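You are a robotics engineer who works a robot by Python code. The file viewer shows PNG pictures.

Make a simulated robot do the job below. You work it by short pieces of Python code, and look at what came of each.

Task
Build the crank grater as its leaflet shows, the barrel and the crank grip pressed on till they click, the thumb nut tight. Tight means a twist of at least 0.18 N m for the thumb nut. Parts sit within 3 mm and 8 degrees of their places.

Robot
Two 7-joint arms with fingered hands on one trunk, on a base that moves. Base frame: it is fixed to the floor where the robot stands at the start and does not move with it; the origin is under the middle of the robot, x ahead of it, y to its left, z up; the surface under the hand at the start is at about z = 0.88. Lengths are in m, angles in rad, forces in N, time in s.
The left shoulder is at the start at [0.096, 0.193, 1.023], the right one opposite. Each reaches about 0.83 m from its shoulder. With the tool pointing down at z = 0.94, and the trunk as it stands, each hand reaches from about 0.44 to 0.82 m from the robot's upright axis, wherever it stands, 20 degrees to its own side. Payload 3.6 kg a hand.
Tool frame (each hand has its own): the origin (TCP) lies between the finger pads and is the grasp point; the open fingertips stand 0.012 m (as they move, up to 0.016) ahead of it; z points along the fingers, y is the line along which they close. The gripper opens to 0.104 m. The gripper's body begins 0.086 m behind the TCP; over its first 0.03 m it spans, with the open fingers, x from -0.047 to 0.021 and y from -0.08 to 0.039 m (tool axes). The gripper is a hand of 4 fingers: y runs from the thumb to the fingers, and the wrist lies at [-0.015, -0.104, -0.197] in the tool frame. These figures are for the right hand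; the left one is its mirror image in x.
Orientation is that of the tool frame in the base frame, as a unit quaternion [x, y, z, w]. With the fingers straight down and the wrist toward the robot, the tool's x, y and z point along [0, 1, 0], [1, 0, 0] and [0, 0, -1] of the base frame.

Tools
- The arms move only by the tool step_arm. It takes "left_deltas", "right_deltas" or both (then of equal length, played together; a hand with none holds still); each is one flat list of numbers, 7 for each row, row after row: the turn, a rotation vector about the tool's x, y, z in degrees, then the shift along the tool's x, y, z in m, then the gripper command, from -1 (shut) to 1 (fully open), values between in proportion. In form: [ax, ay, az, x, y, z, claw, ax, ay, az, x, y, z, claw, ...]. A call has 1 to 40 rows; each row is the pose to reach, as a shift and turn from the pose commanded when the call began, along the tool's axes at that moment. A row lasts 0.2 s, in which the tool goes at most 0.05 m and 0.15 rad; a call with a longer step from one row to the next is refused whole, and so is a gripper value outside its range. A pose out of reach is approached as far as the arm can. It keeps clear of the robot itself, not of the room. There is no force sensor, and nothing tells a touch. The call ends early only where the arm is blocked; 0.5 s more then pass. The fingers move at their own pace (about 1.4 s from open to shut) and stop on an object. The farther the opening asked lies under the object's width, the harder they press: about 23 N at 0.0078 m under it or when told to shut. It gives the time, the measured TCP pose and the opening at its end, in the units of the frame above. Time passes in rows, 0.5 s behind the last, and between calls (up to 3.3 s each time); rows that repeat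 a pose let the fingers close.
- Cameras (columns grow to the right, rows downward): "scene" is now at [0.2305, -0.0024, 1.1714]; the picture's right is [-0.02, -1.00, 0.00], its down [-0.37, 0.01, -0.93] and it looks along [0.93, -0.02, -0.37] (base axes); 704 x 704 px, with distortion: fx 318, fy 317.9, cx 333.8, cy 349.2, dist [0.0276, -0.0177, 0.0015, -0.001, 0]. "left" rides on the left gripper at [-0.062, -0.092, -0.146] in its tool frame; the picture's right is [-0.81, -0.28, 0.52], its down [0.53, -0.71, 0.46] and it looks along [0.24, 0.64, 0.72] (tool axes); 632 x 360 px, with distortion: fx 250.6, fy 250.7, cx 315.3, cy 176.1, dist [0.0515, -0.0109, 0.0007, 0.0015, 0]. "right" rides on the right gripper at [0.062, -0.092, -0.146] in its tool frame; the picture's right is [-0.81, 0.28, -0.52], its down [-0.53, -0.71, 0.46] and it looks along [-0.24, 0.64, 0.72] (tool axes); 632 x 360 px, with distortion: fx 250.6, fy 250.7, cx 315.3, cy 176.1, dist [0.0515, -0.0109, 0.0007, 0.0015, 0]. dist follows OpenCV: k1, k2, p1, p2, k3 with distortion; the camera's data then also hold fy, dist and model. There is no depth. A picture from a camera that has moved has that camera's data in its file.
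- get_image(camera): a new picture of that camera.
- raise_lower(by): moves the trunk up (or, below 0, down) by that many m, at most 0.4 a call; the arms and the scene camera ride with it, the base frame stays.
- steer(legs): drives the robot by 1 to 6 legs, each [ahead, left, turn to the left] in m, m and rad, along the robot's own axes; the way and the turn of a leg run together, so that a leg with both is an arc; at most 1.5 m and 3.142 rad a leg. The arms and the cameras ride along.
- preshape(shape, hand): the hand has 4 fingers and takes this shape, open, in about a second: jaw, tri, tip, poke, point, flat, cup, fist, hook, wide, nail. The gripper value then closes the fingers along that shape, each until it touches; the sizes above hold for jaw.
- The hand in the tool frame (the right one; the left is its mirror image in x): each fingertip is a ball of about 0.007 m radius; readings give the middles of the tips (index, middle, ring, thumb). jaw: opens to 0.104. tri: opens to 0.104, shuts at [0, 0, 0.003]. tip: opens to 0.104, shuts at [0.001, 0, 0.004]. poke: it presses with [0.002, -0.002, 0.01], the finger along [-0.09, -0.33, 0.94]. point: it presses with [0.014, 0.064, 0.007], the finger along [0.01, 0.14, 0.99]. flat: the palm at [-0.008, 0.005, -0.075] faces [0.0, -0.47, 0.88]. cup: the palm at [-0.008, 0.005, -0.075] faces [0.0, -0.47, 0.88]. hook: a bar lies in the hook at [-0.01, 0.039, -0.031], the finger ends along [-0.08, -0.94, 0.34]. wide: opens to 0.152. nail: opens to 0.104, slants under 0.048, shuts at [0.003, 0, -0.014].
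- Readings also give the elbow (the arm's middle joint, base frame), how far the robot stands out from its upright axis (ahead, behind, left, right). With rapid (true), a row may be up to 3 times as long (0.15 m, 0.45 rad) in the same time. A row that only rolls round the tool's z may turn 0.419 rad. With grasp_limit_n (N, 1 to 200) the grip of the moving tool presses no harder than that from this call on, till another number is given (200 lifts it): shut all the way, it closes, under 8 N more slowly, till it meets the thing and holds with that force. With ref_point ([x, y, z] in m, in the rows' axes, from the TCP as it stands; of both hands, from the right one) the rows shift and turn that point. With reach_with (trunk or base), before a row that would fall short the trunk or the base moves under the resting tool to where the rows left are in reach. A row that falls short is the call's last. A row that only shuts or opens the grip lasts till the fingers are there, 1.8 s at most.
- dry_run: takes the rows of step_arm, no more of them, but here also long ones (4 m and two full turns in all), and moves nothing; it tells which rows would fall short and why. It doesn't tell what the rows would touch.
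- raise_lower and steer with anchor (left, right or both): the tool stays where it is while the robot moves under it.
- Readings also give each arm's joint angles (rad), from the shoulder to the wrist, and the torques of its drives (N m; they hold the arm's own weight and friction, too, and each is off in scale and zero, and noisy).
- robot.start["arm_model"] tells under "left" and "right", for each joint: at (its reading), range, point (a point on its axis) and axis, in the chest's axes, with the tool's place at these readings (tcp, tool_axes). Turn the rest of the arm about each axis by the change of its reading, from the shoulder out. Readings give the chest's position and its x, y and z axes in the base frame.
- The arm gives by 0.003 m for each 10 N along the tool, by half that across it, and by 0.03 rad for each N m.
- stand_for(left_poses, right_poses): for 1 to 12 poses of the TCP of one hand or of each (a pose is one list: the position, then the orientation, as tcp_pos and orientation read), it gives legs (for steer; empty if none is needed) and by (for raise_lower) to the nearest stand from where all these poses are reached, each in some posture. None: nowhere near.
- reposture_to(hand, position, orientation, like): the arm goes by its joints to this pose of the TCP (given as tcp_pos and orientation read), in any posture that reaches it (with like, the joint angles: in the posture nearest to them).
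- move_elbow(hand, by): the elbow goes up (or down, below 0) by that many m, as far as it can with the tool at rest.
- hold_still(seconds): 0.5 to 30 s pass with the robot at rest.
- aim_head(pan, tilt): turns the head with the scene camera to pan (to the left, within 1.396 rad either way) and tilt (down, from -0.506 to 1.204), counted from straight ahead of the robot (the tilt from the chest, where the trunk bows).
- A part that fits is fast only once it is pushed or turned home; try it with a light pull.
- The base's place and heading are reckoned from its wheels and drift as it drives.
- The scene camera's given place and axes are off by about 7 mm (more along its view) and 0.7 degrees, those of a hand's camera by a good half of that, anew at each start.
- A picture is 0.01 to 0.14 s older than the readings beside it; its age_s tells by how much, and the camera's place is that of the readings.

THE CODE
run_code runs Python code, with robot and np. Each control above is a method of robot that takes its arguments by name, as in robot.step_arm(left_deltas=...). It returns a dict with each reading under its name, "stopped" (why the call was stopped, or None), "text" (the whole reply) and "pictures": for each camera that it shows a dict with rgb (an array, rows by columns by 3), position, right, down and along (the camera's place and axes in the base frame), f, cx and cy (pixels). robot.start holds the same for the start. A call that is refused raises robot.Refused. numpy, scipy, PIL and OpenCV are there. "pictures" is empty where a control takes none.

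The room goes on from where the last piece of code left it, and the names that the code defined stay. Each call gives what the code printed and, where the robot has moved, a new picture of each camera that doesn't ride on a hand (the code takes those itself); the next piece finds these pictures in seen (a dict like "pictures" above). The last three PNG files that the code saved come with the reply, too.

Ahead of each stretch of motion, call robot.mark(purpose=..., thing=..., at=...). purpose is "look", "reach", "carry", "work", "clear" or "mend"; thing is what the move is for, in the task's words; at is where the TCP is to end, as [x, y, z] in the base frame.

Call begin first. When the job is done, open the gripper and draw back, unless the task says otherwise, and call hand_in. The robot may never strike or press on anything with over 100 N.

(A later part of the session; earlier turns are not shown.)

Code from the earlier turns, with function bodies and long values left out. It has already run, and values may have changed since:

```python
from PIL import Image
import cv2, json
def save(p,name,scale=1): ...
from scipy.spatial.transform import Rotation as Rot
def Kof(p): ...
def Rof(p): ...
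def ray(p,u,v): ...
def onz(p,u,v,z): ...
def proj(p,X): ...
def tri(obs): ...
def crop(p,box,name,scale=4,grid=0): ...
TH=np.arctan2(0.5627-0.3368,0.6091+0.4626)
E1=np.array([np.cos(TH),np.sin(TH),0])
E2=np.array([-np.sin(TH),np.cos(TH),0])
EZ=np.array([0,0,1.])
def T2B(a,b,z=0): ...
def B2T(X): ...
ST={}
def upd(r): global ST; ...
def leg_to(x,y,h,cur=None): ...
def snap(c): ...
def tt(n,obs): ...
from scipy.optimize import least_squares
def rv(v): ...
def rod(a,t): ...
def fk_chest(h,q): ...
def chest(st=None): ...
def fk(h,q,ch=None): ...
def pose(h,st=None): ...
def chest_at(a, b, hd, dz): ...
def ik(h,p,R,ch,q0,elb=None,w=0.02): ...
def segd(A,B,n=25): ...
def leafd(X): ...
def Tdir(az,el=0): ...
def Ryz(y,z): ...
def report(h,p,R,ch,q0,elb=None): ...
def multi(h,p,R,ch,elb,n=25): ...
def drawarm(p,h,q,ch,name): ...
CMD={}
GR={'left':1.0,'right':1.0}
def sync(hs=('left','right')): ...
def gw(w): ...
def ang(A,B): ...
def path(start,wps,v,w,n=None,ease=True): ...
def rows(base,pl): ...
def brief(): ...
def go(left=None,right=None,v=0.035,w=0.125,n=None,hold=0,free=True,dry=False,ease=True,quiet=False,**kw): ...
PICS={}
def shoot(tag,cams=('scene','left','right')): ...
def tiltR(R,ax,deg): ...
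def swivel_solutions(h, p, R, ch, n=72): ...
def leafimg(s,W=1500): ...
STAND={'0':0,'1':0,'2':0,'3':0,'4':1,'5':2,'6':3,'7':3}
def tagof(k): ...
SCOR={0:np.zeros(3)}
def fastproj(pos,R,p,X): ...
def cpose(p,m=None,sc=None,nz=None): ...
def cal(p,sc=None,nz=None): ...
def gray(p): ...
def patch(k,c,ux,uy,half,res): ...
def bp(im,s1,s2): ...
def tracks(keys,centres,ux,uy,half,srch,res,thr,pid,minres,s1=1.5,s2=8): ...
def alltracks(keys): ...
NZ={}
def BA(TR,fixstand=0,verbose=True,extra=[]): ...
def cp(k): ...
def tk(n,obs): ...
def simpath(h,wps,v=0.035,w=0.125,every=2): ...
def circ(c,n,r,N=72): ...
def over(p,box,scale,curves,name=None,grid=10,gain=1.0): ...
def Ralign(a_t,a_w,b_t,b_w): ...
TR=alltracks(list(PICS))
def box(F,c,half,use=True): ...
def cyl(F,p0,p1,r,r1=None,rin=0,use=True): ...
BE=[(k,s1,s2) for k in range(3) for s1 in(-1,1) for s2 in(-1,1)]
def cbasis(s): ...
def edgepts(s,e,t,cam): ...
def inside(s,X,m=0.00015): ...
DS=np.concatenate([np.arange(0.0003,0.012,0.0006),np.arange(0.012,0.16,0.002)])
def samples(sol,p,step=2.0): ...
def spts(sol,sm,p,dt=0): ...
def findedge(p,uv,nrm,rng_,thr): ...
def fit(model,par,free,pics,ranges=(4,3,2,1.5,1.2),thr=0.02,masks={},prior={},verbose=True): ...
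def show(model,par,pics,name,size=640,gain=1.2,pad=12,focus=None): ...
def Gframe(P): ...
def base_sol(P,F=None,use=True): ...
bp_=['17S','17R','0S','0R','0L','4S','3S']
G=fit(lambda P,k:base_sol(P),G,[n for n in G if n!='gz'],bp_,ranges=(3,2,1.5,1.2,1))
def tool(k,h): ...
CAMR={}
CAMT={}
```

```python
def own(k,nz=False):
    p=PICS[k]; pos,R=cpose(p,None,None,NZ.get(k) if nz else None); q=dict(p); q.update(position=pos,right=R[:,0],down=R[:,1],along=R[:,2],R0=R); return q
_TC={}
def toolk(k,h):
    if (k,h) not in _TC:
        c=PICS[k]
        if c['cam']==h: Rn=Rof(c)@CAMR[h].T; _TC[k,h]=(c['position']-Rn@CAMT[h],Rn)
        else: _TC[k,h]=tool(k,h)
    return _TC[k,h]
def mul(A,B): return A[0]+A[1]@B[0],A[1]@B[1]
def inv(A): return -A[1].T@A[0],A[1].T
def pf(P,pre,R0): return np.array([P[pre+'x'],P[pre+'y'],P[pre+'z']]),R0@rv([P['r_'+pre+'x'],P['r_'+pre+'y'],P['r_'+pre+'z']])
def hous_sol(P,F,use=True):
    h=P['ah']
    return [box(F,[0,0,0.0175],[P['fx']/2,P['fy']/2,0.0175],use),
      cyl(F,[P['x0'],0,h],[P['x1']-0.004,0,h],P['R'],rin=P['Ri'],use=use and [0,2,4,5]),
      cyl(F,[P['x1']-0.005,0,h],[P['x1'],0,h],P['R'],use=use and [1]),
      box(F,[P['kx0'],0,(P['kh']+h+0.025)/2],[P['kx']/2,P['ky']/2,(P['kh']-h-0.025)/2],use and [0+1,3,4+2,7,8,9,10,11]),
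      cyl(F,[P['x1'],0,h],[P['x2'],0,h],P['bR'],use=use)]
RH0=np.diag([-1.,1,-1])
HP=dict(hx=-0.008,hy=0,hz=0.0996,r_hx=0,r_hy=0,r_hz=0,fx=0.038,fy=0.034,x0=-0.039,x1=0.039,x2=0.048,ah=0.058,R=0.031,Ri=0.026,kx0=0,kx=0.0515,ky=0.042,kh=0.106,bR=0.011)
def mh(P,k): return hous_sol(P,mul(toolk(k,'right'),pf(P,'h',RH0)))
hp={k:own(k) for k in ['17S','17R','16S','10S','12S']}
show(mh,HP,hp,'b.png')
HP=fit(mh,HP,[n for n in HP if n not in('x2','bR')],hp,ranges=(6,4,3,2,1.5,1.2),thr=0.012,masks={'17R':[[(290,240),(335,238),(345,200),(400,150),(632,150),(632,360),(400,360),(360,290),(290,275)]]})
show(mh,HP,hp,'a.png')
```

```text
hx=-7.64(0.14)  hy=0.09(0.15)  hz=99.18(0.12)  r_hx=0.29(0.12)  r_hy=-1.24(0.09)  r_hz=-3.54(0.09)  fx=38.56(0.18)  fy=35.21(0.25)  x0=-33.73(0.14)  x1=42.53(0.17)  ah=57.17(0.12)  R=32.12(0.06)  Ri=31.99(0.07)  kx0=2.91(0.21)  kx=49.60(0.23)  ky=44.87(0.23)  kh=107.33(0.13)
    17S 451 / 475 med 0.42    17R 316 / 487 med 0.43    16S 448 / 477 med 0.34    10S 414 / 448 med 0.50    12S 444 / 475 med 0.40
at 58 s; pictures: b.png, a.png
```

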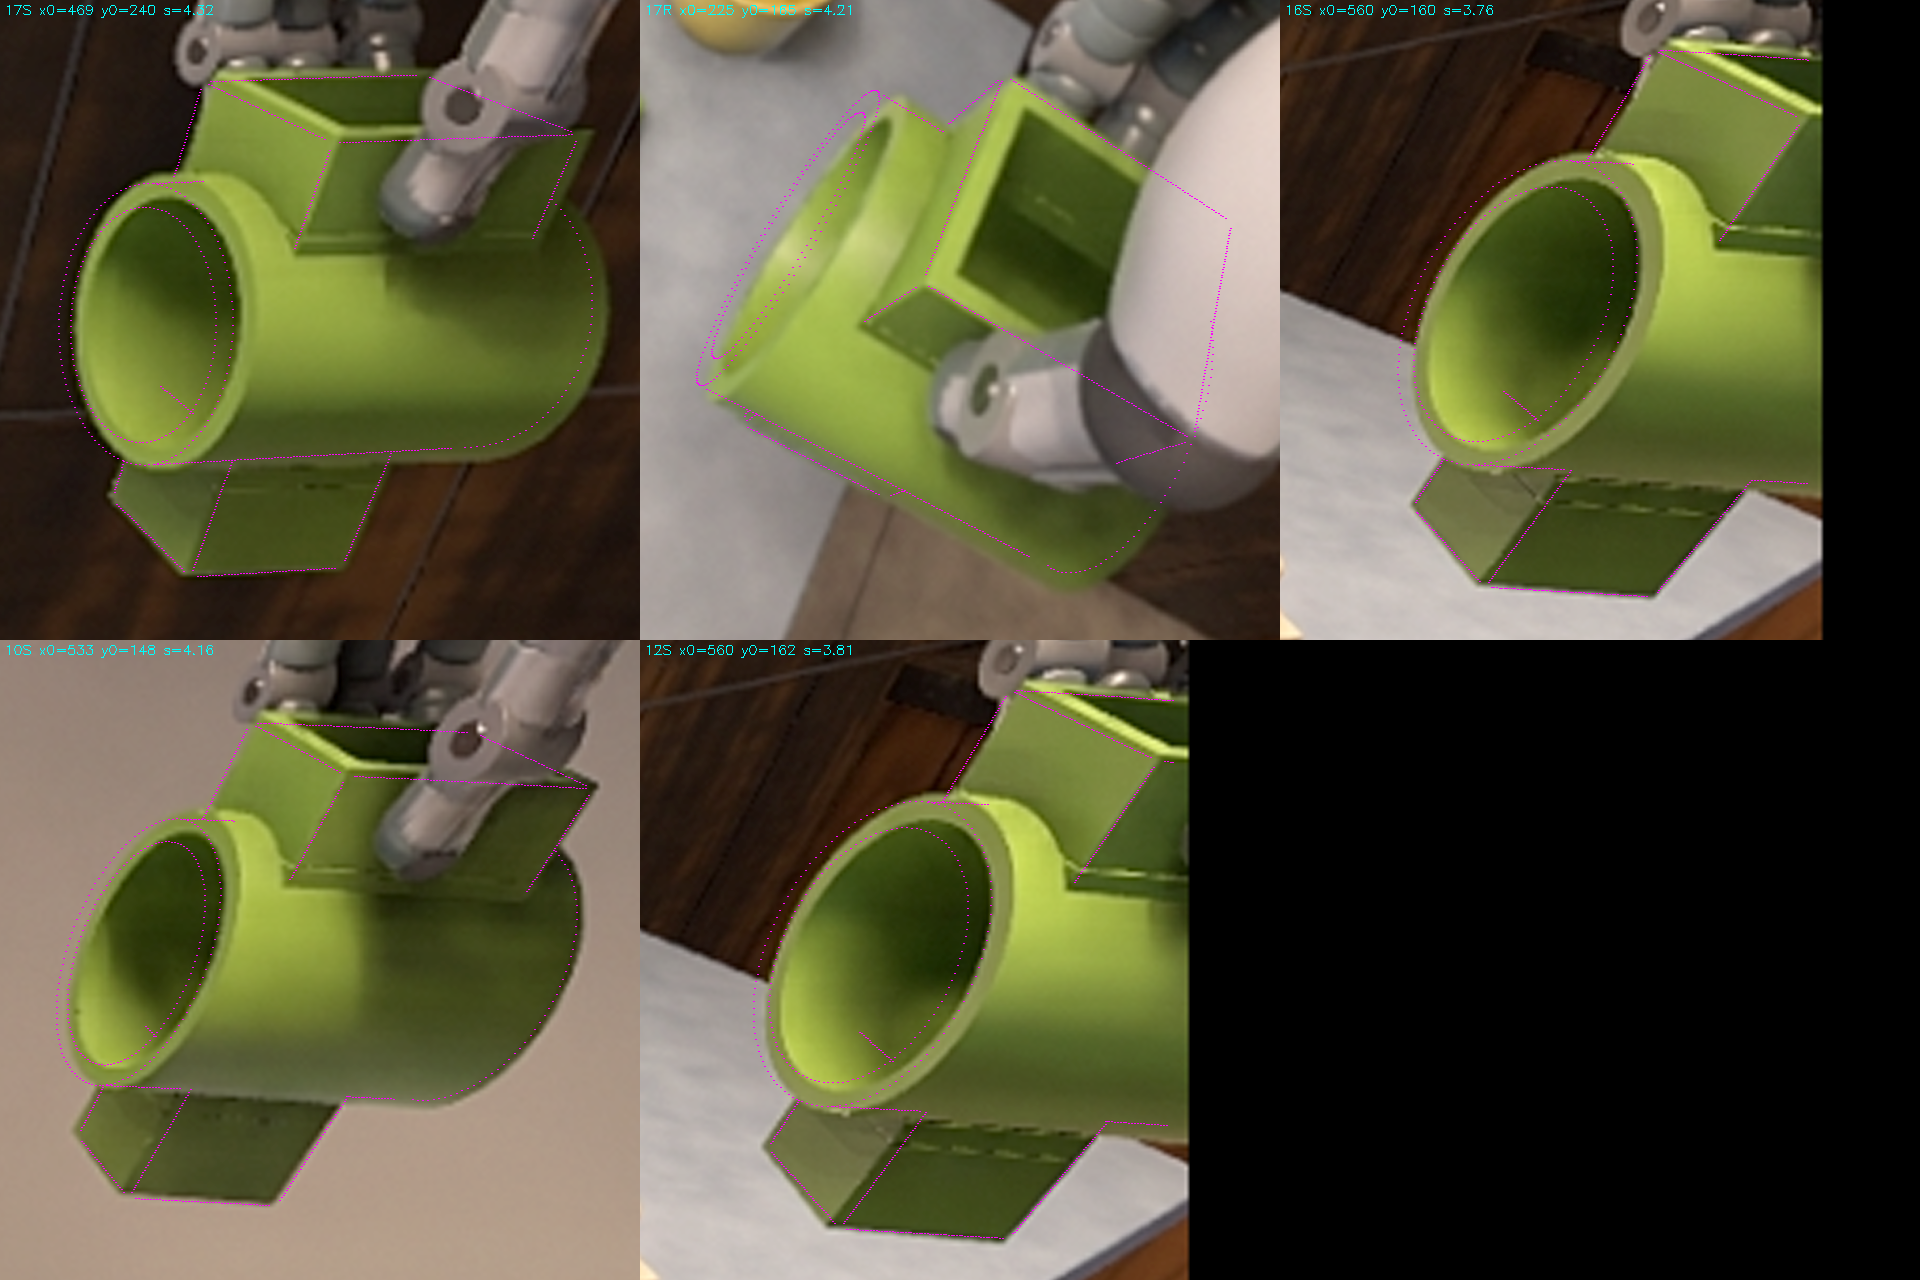

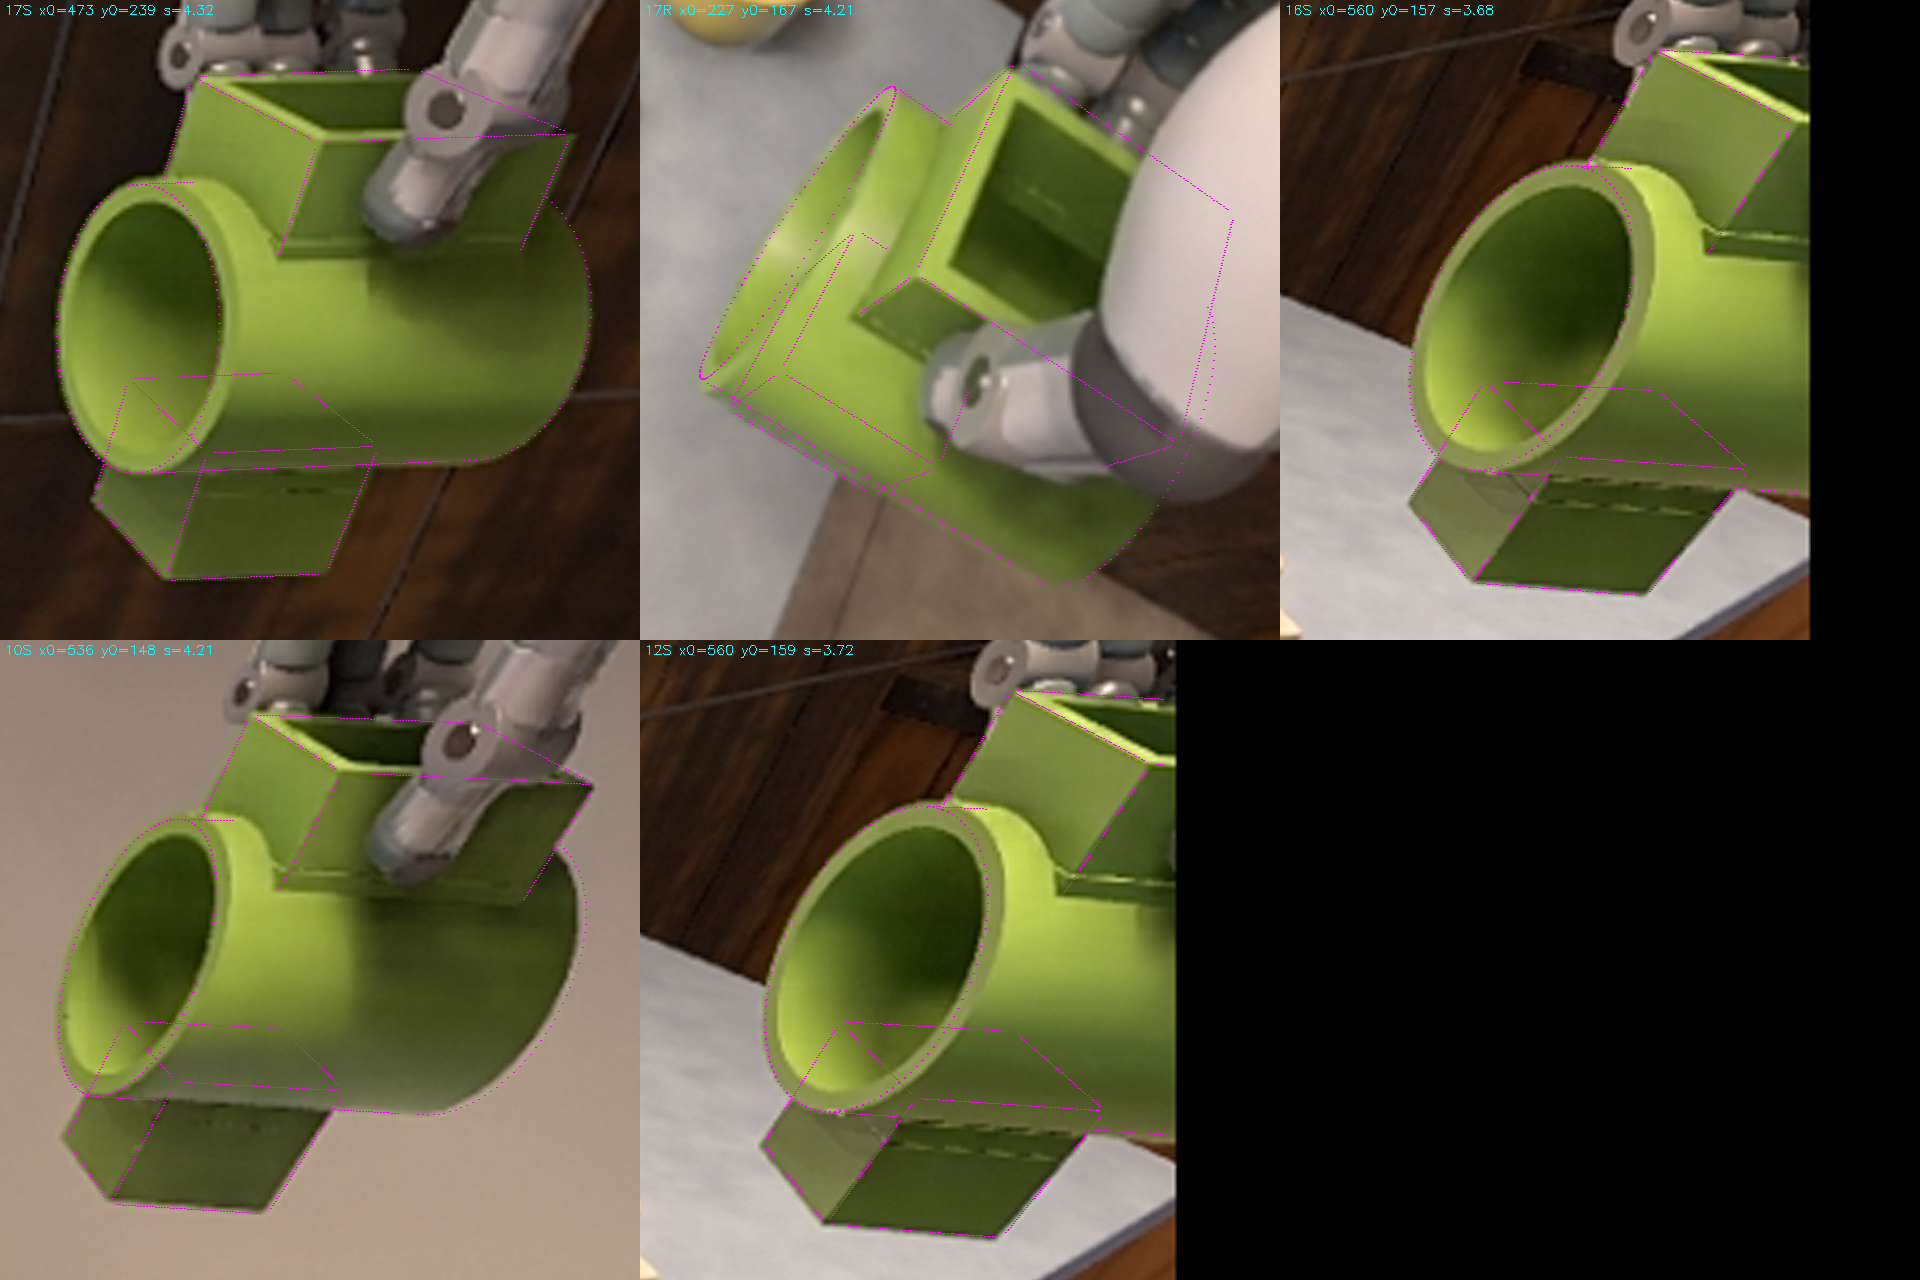

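```python
def shiftF(F,P,k):
    if 'n_'+k+'x' not in P: return F
    return F[0]+np.array([P['n_'+k+a] for a in 'xyz']),F[1]
def addnoise(P,keys,s=0.0007):
    P=dict(P); fr=[]
    for k in keys:
        for a in 'xyz': P['n_'+k+a]=0.; fr.append('n_'+k+a)
    return P,fr,{n:s for n in fr}
def hous_sol(P,F,use=True):
    h=P['ah']
    return [box(F,[0,0,0.0145],[P['fx']/2,P['fy']/2,0.0145],use and [0,2,4,5,8,9,10,11]),
      cyl(F,[P['x0'],0,h],[P['x1']-0.004,0,h],P['R'],rin=P['Ri'],use=use and [0,2,4,5]),
      cyl(F,[P['x1']-0.005,0,h],[P['x1'],0,h],P['R'],use=use and [1]),
      box(F,[P['kx0'],0,(P['kh']+h+0.028)/2],[P['kx']/2,P['ky']/2,(P['kh']-h-0.028)/2],use and [1,3,6,7,8,9,10,11]),
      cyl(F,[P['x1'],0,h],[P['x2'],0,h],P['bR'],use=use)]
def mh(P,k):
    if tagof(k) in('4','5','6','7','8'): F=(T2B(P['ta'],P['tb'],0.8804),rod(EZ,TH+P['r_t']))
    else: F=mul(toolk(k,'right'),pf(P,'h',RH0))
    return hous_sol(P,shiftF(F,P,k))
CUR=3
hp={k:own(k) for k in ['17S','17R','16S','10S']}; hp.update({k:cp(k) for k in['7R','8R','6R','5R','4R','4L']}); CUR=5
HP.update(ta=0.4264,tb=0.9541,r_t=np.radians(-24.3),Ri=0.0268,R=0.0318,kx=0.0515,ky=0.0423,kx0=0.001,hx=-0.009,r_hz=-0.02,r_hy=0,x0=-0.0355,x1=0.041,x2=0.050,kh=0.106)
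MK={'17R':[[(290,240),(335,238),(345,200),(400,150),(632,150),(632,360),(400,360),(360,290),(290,275)]],'8R':[[(283,270),(330,245),(345,200),(400,150),(632,150),(632,360),(330,360),(310,300),(283,295)]],'6R':[[(287,270),(330,240),(330,340),(274,340),(278,302)]]}
HP,fr,pr=addnoise(HP,[k for k in hp if k!='17R'])
base_free=[n for n in HP if not n.startswith('n_')]
HP=fit(mh,HP,[n for n in base_free if n not in('Ri','R','kx','ky')]+fr,hp,ranges=(3,2),thr=0.012,masks=MK,prior=pr,verbose=False)
for n in fr: HP[n]*=0
HP=fit(mh,HP,base_free+fr,hp,ranges=(1.8,1.5,1.2,1),thr=0.012,masks=MK,prior=pr)
show(mh,HP,{k:hp[k] for k in['17S','17R','16S','7R','8R','4R']},'a.png')
```

```text
hx=-7.31(0.17)  hy=-0.50(0.20)  hz=98.50(0.36)  r_hx=0.87(0.12)  r_hy=0.50(0.07)  r_hz=-1.46(0.07)  fx=39.36(0.18)  fy=33.79(0.28)  x0=-34.82(0.16)  x1=39.49(0.18)  x2=50.88(0.43)  ah=57.51(0.15)  R=32.49(0.05)  Ri=27.50(0.06)  kx0=0.09(0.19)  kx=51.68(0.15)  ky=42.15(0.14)  kh=107.23(0.17)  bR=11.12(0.59)  ta=426.30(0.33)  tb=954.17(0.32)  r_t=-24.60(0.10)  n_17Sx=-0.78(0.32)  n_17Sy=0.26(0.19)  n_17Sz=-0.09(0.26)  n_16Sx=0.37(0.19)  n_16Sy=-0.20(0.36)  n_16Sz=-0.72(0.27)  n_10Sx=0.52(0.40)  n_10Sy=1.31(0.22)  n_10Sz=-0.52(0.26)  n_7Rx=-0.17(0.32)  n_7Ry=-0.22(0.33)  n_7Rz=0.58(0.51)  n_8Rx=-0.30(0.32)  n_8Ry=0.37(0.33)  n_8Rz=-0.22(0.41)  n_6Rx=-0.24(0.42)  n_6Ry=-0.18(0.37)  n_6Rz=-0.04(0.66)  n_5Rx=0.23(0.35)  n_5Ry=-0.05(0.41)  n_5Rz=0.03(0.61)  n_4Rx=0.38(0.34)  n_4Ry=-0.05(0.44)  n_4Rz=0.04(0.58)  n_4Lx=0.09(0.39)  n_4Ly=0.13(0.44)  n_4Lz=-0.02(0.66)
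    17S 385 / 397 med 0.15    17R 297 / 395 med 0.28    16S 398 / 399 med 0.15    10S 366 / 374 med 0.13    7R 263 / 264 med 0.24    8R 258 / 335 med 0.17    6R 110 / 137 med 0.28    5R 161 / 170 med 0.17    4R 181 / 193 med 0.20    4L 112 / 121 med 0.31
at 58 s; pictures: a.png
```

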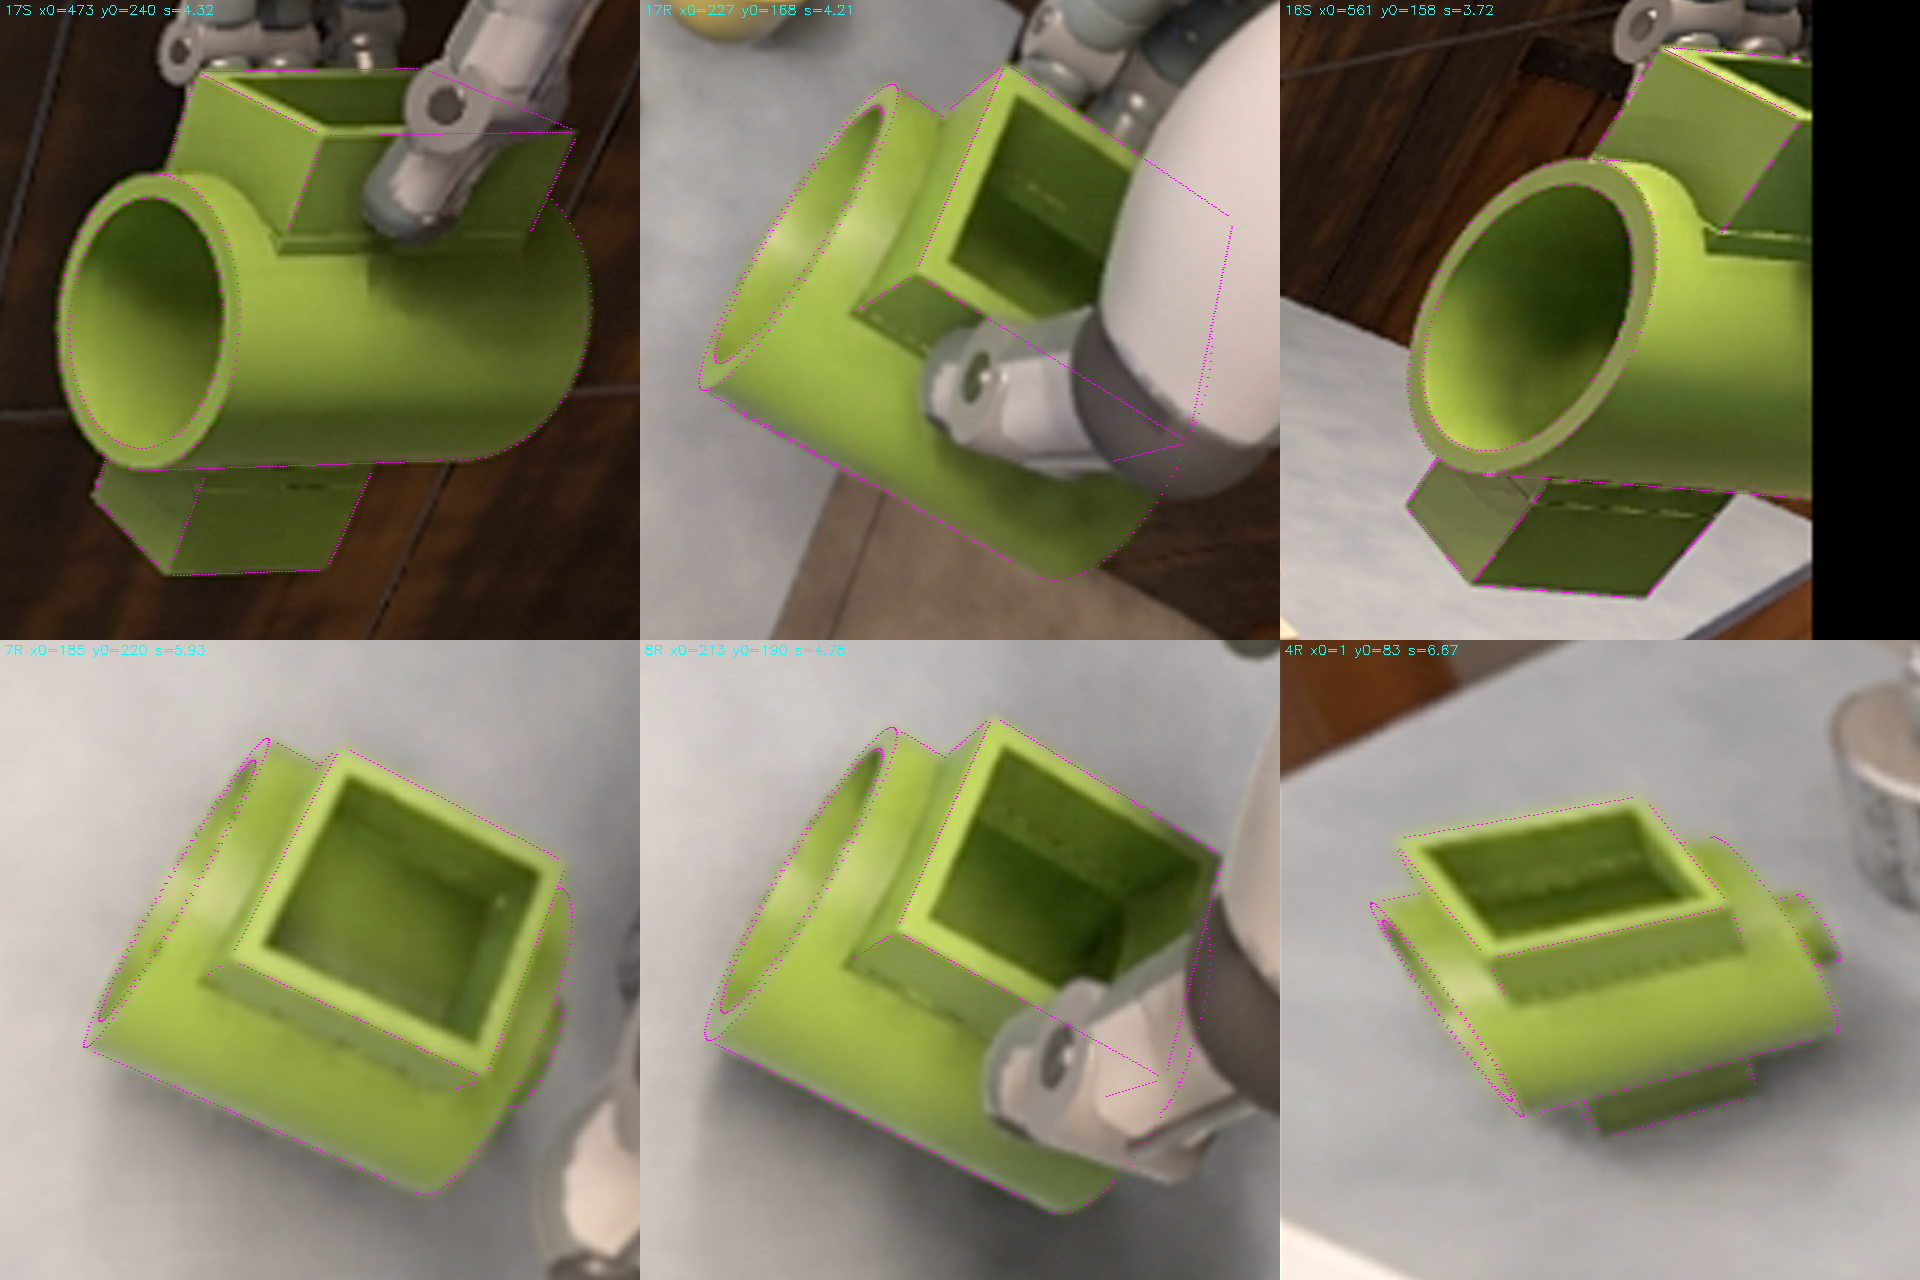

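```python
HT=pf(HP,'h',RH0)
def at(F,c): return F[0]+F[1]@np.array(c,float),F[1]
def htool(h): return mul(at(Gframe(G),[0,0,h]),inv(HT))
p1,R1=htool(G['th']+0.010)
robot.mark(purpose='carry',thing='housing',at=htool(G['ch'])[0].tolist())
go(right=[(p1+[0,0,0.05]-0.02*E2-0.012*E1,R1,-1),(p1+[0,0,0.02],R1,-1),(p1,R1,-1,0.015)])
shoot('18'); STAND['18']=5
def mboth(P,k): return base_sol(P)+hous_sol(P,mul(toolk(k,'right'),pf(P,'h',RH0)))
PP={**{n:v for n,v in HP.items() if not n.startswith('n_')},**G}
show(mboth,PP,{k:own(k) for k in['18S','18R']},'a.png',size=900)
```

```text
left T [0.3526 0.5327 1.2495] cmd-meas mm [ 0.1 -0.2  0. ] 0.11deg w 0.041 q [2.512, 0.787, -1.351, 1.953, 0.92, -1.89, 0.773] elb [0.101 0.697 1.272] leaf 0.215
right T [0.3599 0.2405 1.0884] cmd-meas mm [-2.  -1.  -1.1] 0.32deg w 0.0322 q [2.161, 0.562, -1.279, 1.827, -2.002, 1.649, -1.998] elb [ 0.157 -0.032  1.197] leaf 0.445
at 61 s; pictures: scene, a.png
```

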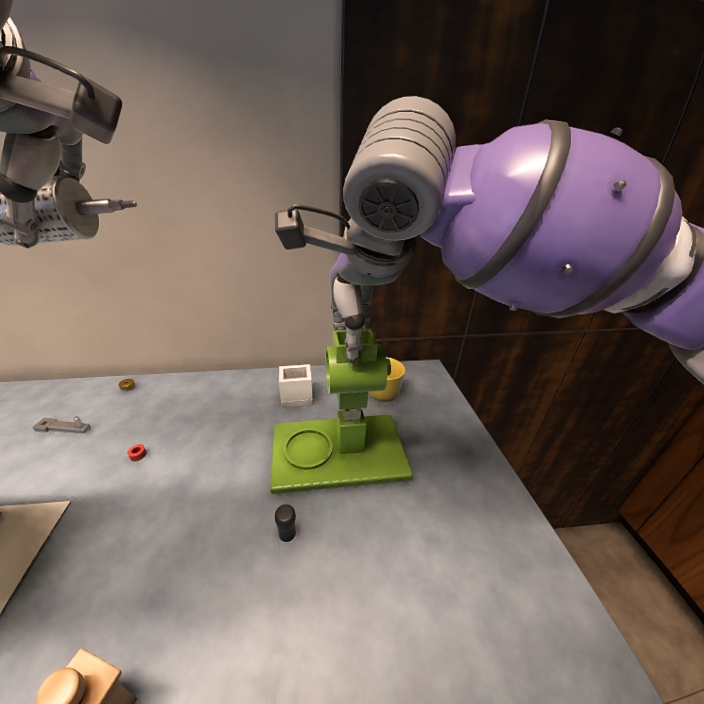

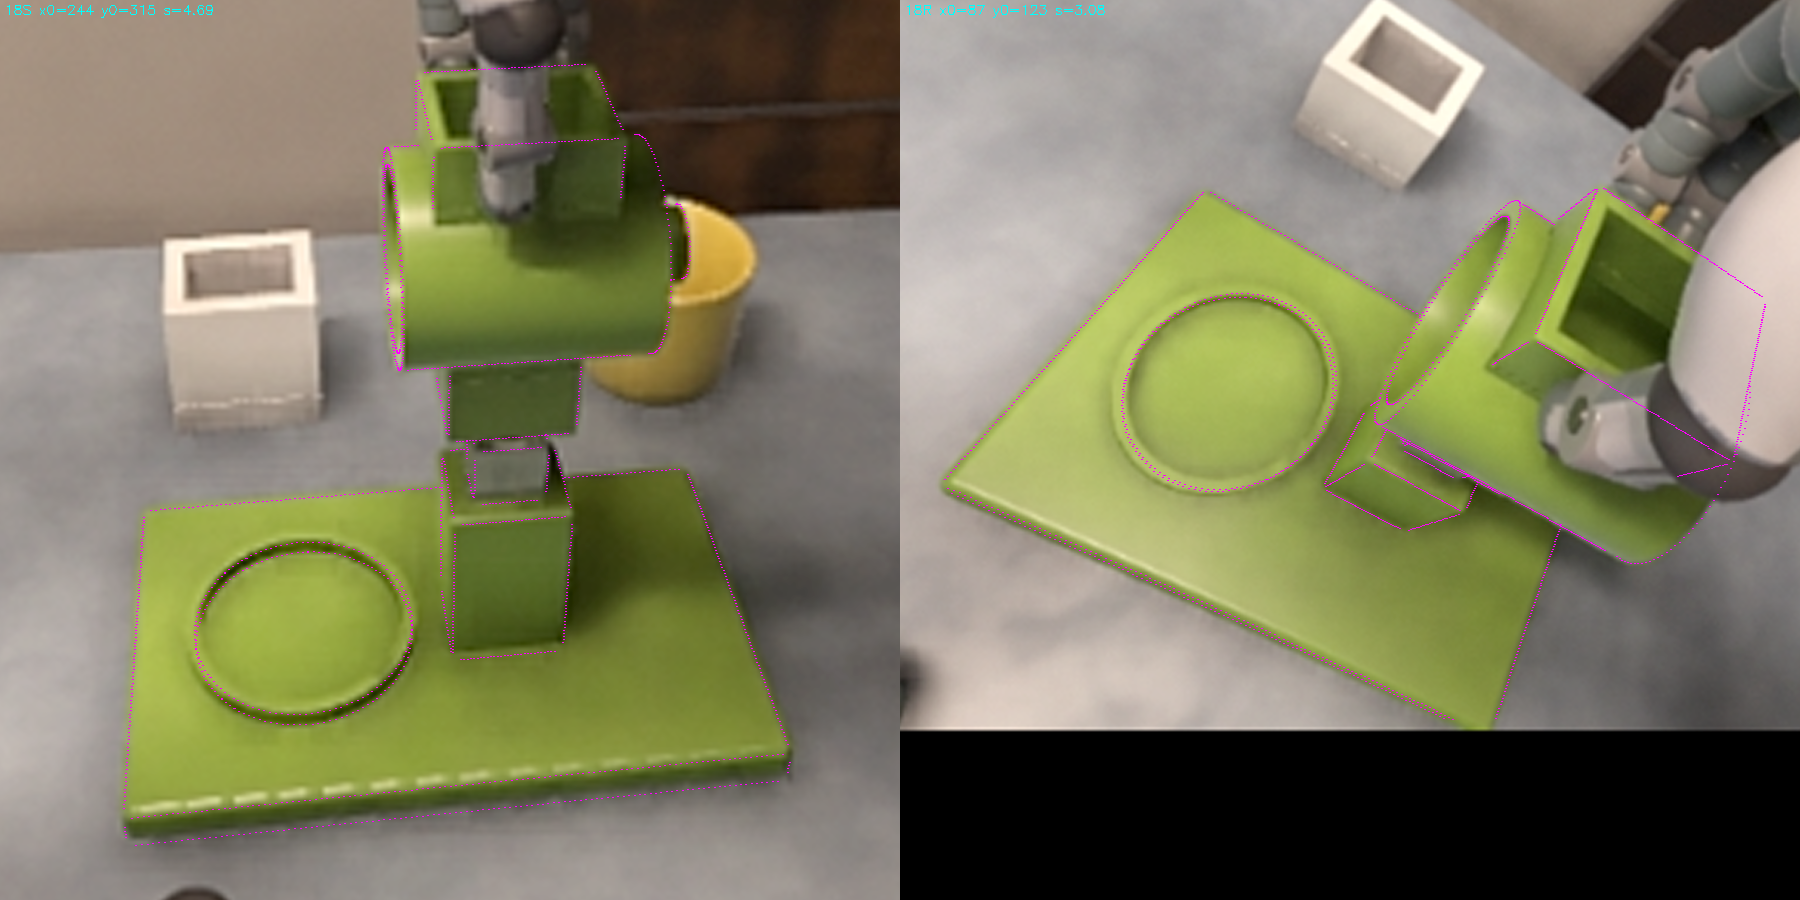

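```python
def base_sol(P,F=None,use=True):
    F=F or Gframe(P)
    return [box(F,[(P['px0']+P['px1'])/2,0,(P['pt']+P['pb'])/2],[(P['px1']-P['px0'])/2,P['pw']/2,(P['pt']-P['pb'])/2],use),
      box(F,[0,0,(P['pt']+P['ch'])/2],[P['cx']/2,P['cy']/2,(P['ch']-P['pt'])/2],use),
      box(F,[0,0,(P['ch']+P['th'])/2],[P['tx']/2,P['ty']/2,(P['th']-P['ch'])/2],use),
      cyl(F,[P['ringx'],0,P['pt']],[P['ringx'],0,P['pt']+P['ringh']],P['ringr'],rin=P['ringri'],use=use and [0,2,3])]
def shiftS(sol,P,k):
    if 'n_'+k+'x' not in P: return sol
    d=np.array([P['n_'+k+a] for a in 'xyz'])
    return [(s[0],s[1]+d,*s[2:]) if s[0]=='box' else (s[0],s[1]+d,s[2]+d,*s[3:]) for s in sol]
G.update(pb=0.004,pt=0.015,ringr=0.0385,ringri=0.035,ringh=0.004,ch=0.0775,cx=0.039,cy=0.034,th=0.0995)
def mb(P,k):
    s=base_sol(P)
    if tagof(k)=='18': s=s+hous_sol(HP,mul(toolk(k,'right'),HT),False)
    return shiftS(s,P,k)
bp_=['17S','17R','18R','0S','0R','0L','4S','3S','5R']
G2,fr,pr=addnoise(G,bp_)
G2=fit(mb,G2,[n for n in G2 if n!='gz'],bp_,ranges=(1.8,1.5,1.2,1),prior=pr,verbose=False)
G={n:v for n,v in G2.items() if not n.startswith('n_')}; print({n:round(v*1000,2) for n,v in G.items()})
show(mb,G2,['17S','17R','0S'],'b.png')
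def relfit(fixed,moving,F0,keys,masks={},ranges=(2,1.5,1.2,1),pt=0.001,prr=0.006,thr=0.015,name='a.png',focus=None,size=800,ns=0.001):
    P={'m'+a:0. for a in 'xyz'}; P.update({'r_m'+a:0. for a in 'xyz'}); P,fr,pr=addnoise(P,keys,ns)
    pr.update({'m'+a:pt for a in 'xyz'}); pr.update({'r_m'+a:prr for a in 'xyz'})
    FF=lambda P:(F0[0]+np.array([P['mx'],P['my'],P['mz']]),F0[1]@rv([P['r_mx'],P['r_my'],P['r_mz']]))
    m=lambda P,k:shiftS(fixed+moving(FF(P)),P,k); ps={k:own(k) for k in keys}
    P=fit(m,P,list(P),ps,ranges=ranges,masks=masks,prior=pr,thr=thr)
    if name: show(m,P,ps,name,size=size,focus=focus)
    return FF(P)
def prel(A,B):
    r_=mul(inv(A),B); print('rel mm',np.round(r_[0]*1000,2),'deg',np.round(np.degrees(Rot.from_matrix(r_[1]).as_rotvec()),2)); return r_
F0=mul(toolk('18S','right'),HT); prel(Gframe(G),F0)
F=relfit(base_sol(G),lambda F:hous_sol(HP,F),F0,['18S','18R'],masks={'18R':MK['17R']}); prel(Gframe(G),F)
```

```text
{'ga': np.float64(355.51), 'gb': np.float64(231.94), 'gz': 880.4, 'r_g': np.float64(3.42), 'px0': np.float64(-124.5), 'px1': np.float64(83.66), 'pw': np.float64(129.12), 'pt': np.float64(13.87), 'ch': np.float64(76.16), 'cx': np.float64(38.1), 'cy': np.float64(33.05), 'th': np.float64(98.87), 'tx': np.float64(23.54), 'ty': np.float64(17.1), 'ringx': np.float64(-67.39), 'ringh': np.float64(4.83), 'ringr': np.float64(37.34), 'ringri': np.float64(36.62), 'pb': np.float64(3.23)}
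rel mm [ -0.83   2.17 109.55] deg [-0.12  0.22  0.09]
mx=-0.66(0.17)  my=-0.17(0.14)  mz=-0.54(0.25)  r_mx=-0.12(0.15)  r_my=0.17(0.09)  r_mz=-0.19(0.10)  n_18Sx=0.81(0.29)  n_18Sy=0.05(0.09)  n_18Sz=0.05(0.34)  n_18Rx=-0.12(0.06)  n_18Ry=0.68(0.07)  n_18Rz=-0.56(0.23)
    18S 687 / 697 med 0.26    18R 850 / 988 med 0.31
rel mm [ -0.81   1.49 109.01] deg [-0.24  0.39 -0.09]
at 61 s; pictures: b.png, a.png
```

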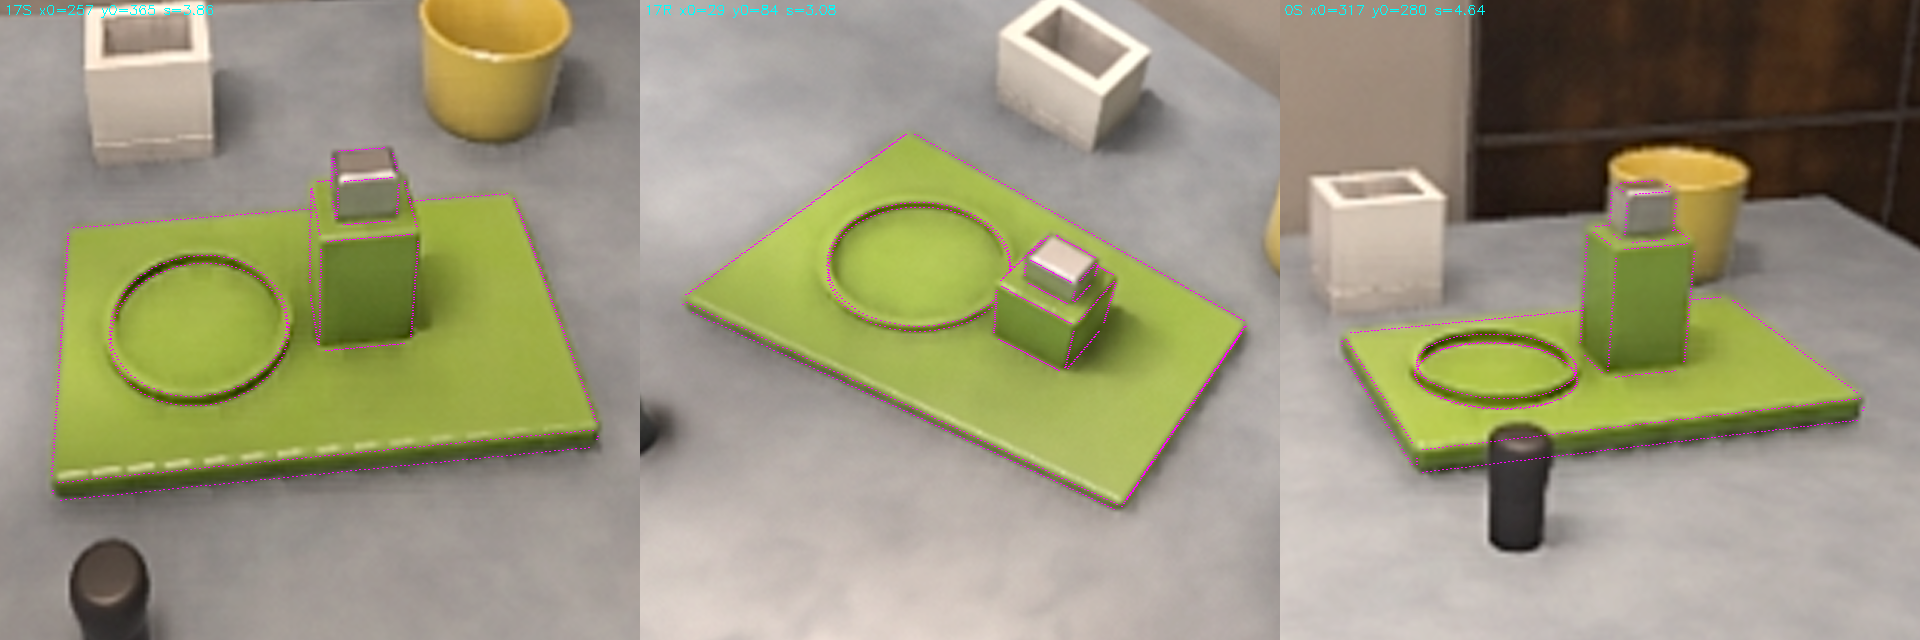

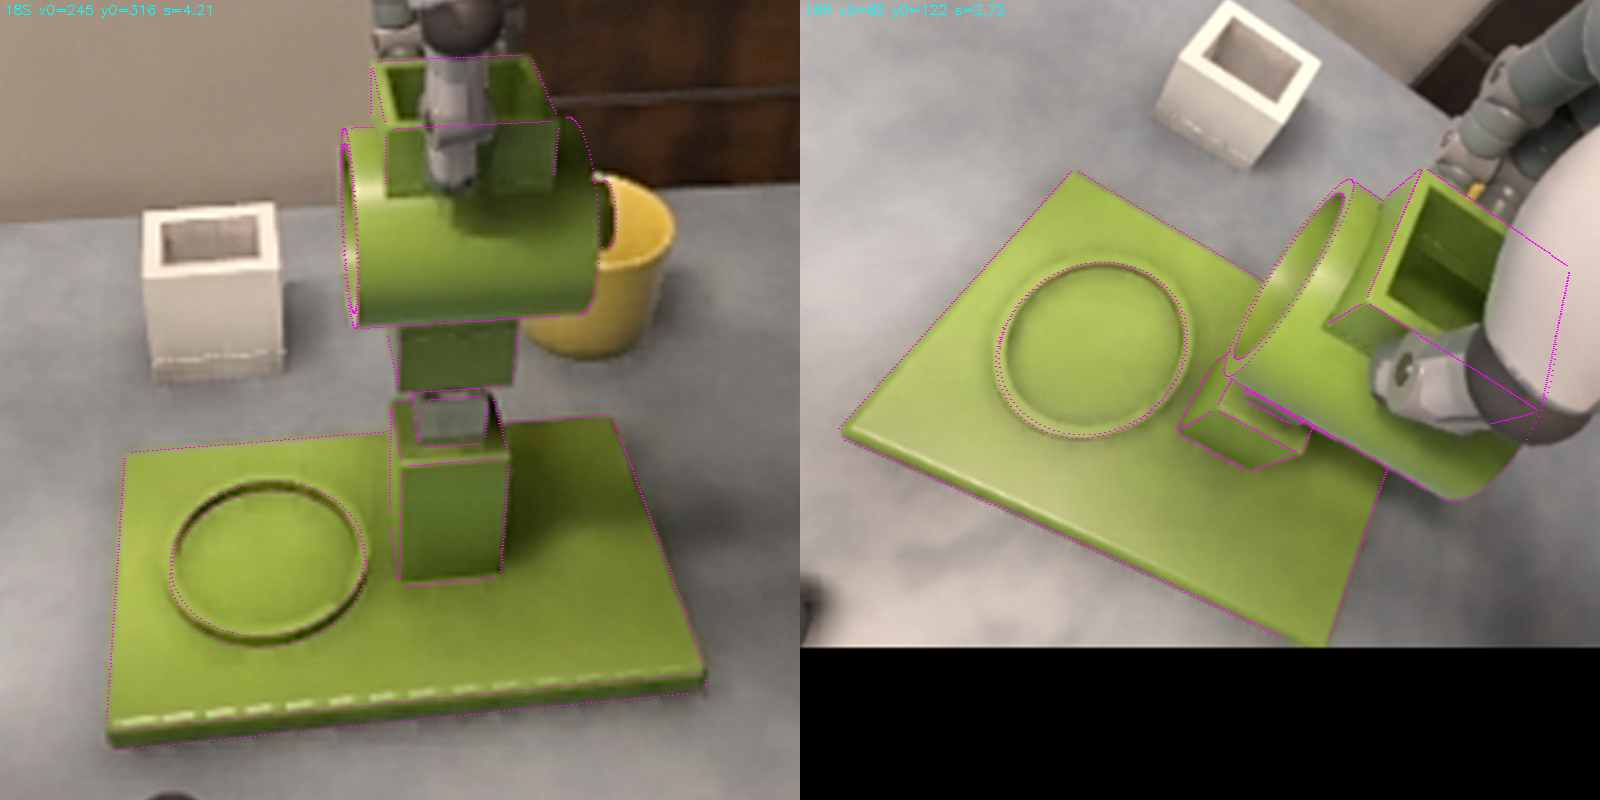

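```python
def nudge(h,d=(0,0,0),dR=None,about=None,g=None):
    p,R=CMD[h]; p=p.copy()
    if dR is not None:
        c=p if about is None else about; p=dR@(p-c)+c; R=dR@R
    return (p+np.array(d,float),R,GR[h] if g is None else g)
GF=Gframe(G); GX,GY=GF[1][:,0],GF[1][:,1]
robot.mark(purpose='work',thing='housing',at=htool(G['ch'])[0].tolist())
d=GX*0.0011-GY*0.0013
go(right=[nudge('right',d-[0,0,0.005]),nudge('right',d-[0,0,0.018])],v=0.005,free=False)
shoot('19'); STAND['19']=5
F0=mul(toolk('19S','right'),HT); prel(Gframe(G),F0)
F=relfit(base_sol(G),lambda F:hous_sol(HP,F),F0,['19S','19R'],masks={'19R':MK['17R']},focus=(GF[0]+[0,0,0.11],0.08)); prel(Gframe(G),F)
print(ST['right_joint torques'],PICS['18S']['st']['right_joint torques'])
```

```text
left T [0.3524 0.5328 1.2495] cmd-meas mm [ 0.3 -0.3  0. ] 0.11deg w 0.041 q [2.512, 0.787, -1.351, 1.953, 0.92, -1.89, 0.773] elb [0.101 0.698 1.272] leaf 0.216
right T [0.3569 0.2388 1.0726] cmd-meas mm [-0.3 -0.4 -3.3] 0.22deg w 0.0324 q [2.131, 0.578, -1.295, 1.861, -2.03, 1.63, -1.979] elb [ 0.155 -0.036  1.188] leaf 0.441
rel mm [ 0.76  0.18 93.56] deg [0.05 0.2  0.13]
mx=-0.53(0.15)  my=0.63(0.14)  mz=-0.80(0.26)  r_mx=-0.08(0.11)  r_my=0.30(0.09)  r_mz=-0.24(0.11)  n_19Sx=0.66(0.29)  n_19Sy=-0.03(0.09)  n_19Sz=0.25(0.36)  n_19Rx=0.68(0.06)  n_19Ry=0.05(0.07)  n_19Rz=0.54(0.23)
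    19S 669 / 678 med 0.26    19R 826 / 989 med 0.33
rel mm [ 0.03 -0.2  92.76] deg [-0.03  0.5  -0.11]
[10.11, -0.59, 9.35, -0.14, -0.32, -0.38, 0.05] [11.98, -0.48, 11.23, 0.11, -0.56, -0.46, 0.09]
at 62 s; pictures: scene, a.png
```

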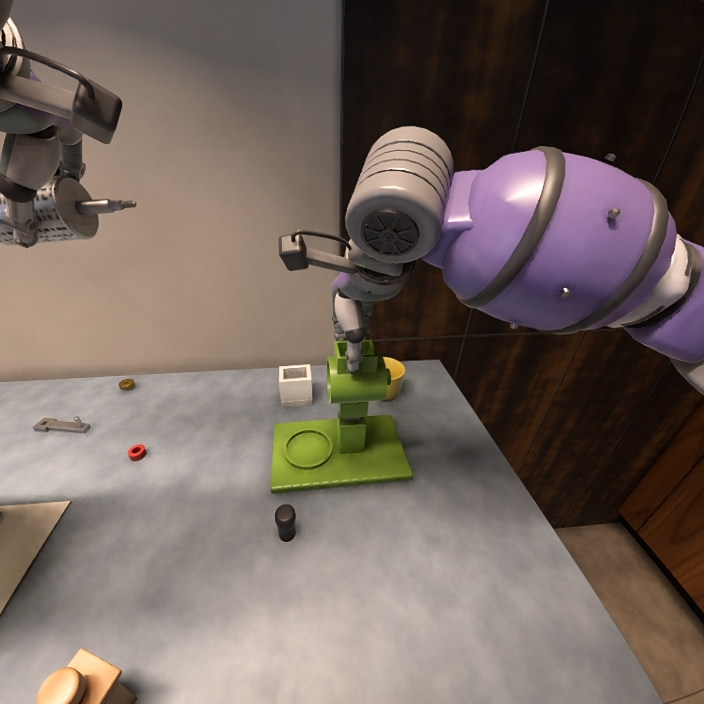

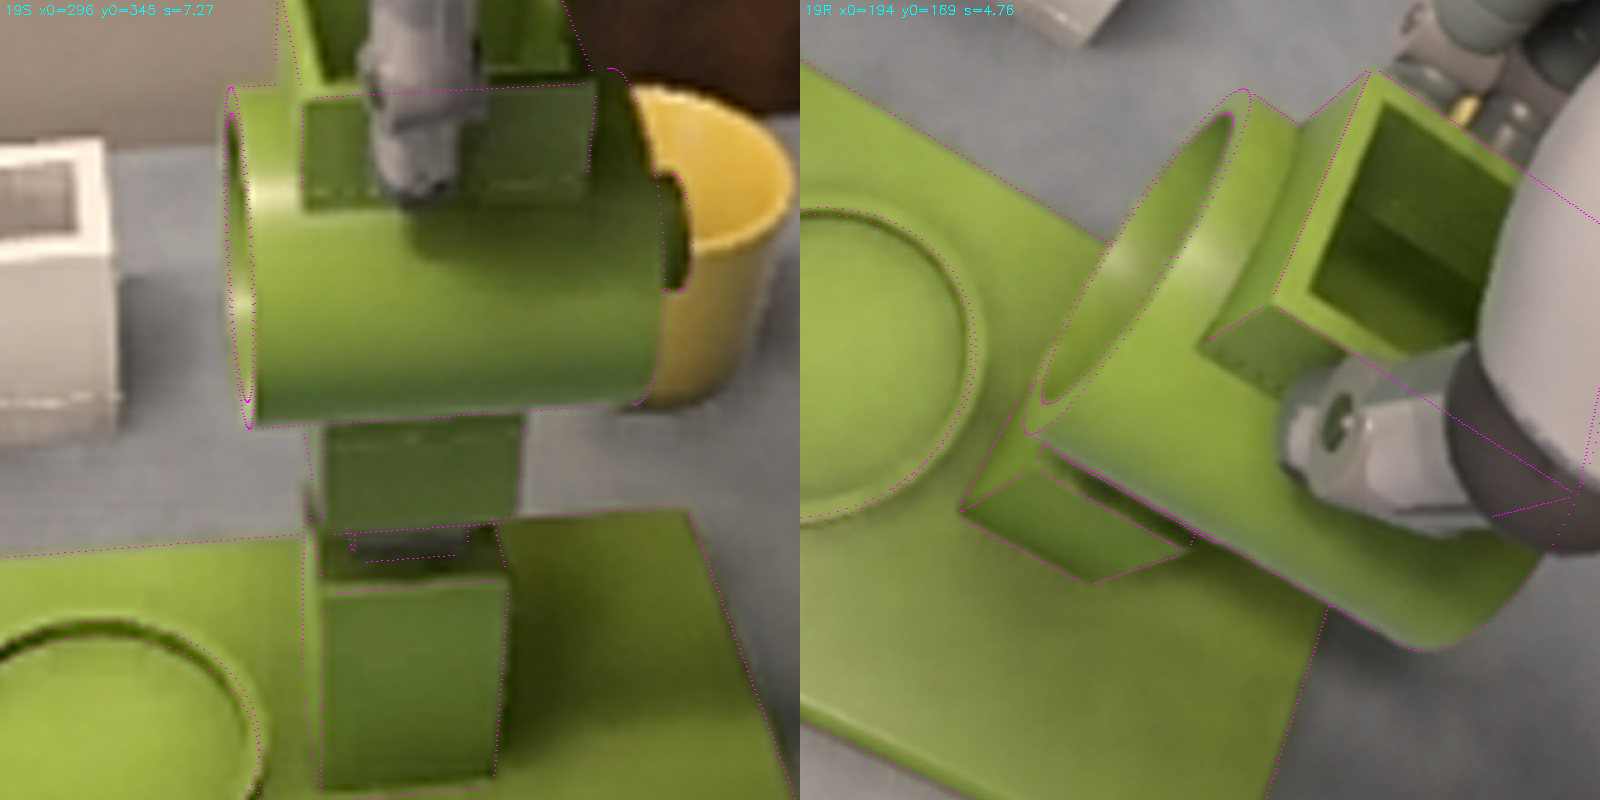

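```python
go(right=[nudge('right',[0,0,-0.0175])],v=0.005,free=False,hold=1)
shoot('20'); STAND['20']=5
F0=mul(toolk('20S','right'),HT); prel(Gframe(G),F0)
F=relfit(base_sol(G),lambda F:hous_sol(HP,F),F0,['20S','20R'],masks={'20R':MK['17R']},focus=(GF[0]+[0,0,0.11],0.08)); prel(Gframe(G),F)
print(ST['right_joint torques'])
crop(PICS['20S'],(315,345,400,465),'b.png',8)
```

```text
left T [0.3525 0.532  1.249 ] cmd-meas mm [0.1 0.5 0.5] 0.14deg w 0.041 q [2.512, 0.787, -1.351, 1.953, 0.92, -1.89, 0.773] elb [0.099 0.698 1.271] leaf 0.216
right T [0.3577 0.2398 1.059 ] cmd-meas mm [-1.1 -1.4 -7.2] 0.32deg w 0.0327 q [2.107, 0.586, -1.309, 1.876, -2.058, 1.611, -1.967] elb [ 0.154 -0.038  1.18 ] leaf 0.437
rel mm [ 0.13  0.69 80.37] deg [0.29 0.24 0.15]
mx=-0.67(0.16)  my=-0.06(0.14)  mz=0.06(0.26)  r_mx=0.18(0.14)  r_my=0.27(0.09)  r_mz=-0.15(0.10)  n_20Sx=1.14(0.30)  n_20Sy=0.30(0.10)  n_20Sz=-0.30(0.36)  n_20Rx=0.16(0.06)  n_20Ry=0.97(0.07)  n_20Rz=1.27(0.21)
    20S 660 / 663 med 0.26    20R 832 / 1004 med 0.30
rel mm [ 0.06  0.01 80.43] deg [ 0.47  0.51 -0.  ]
[6.93, 0.66, 5.99, 0.21, 0.31, 0.24, 0.01]
at 64 s; pictures: scene, a.png, b.png
```

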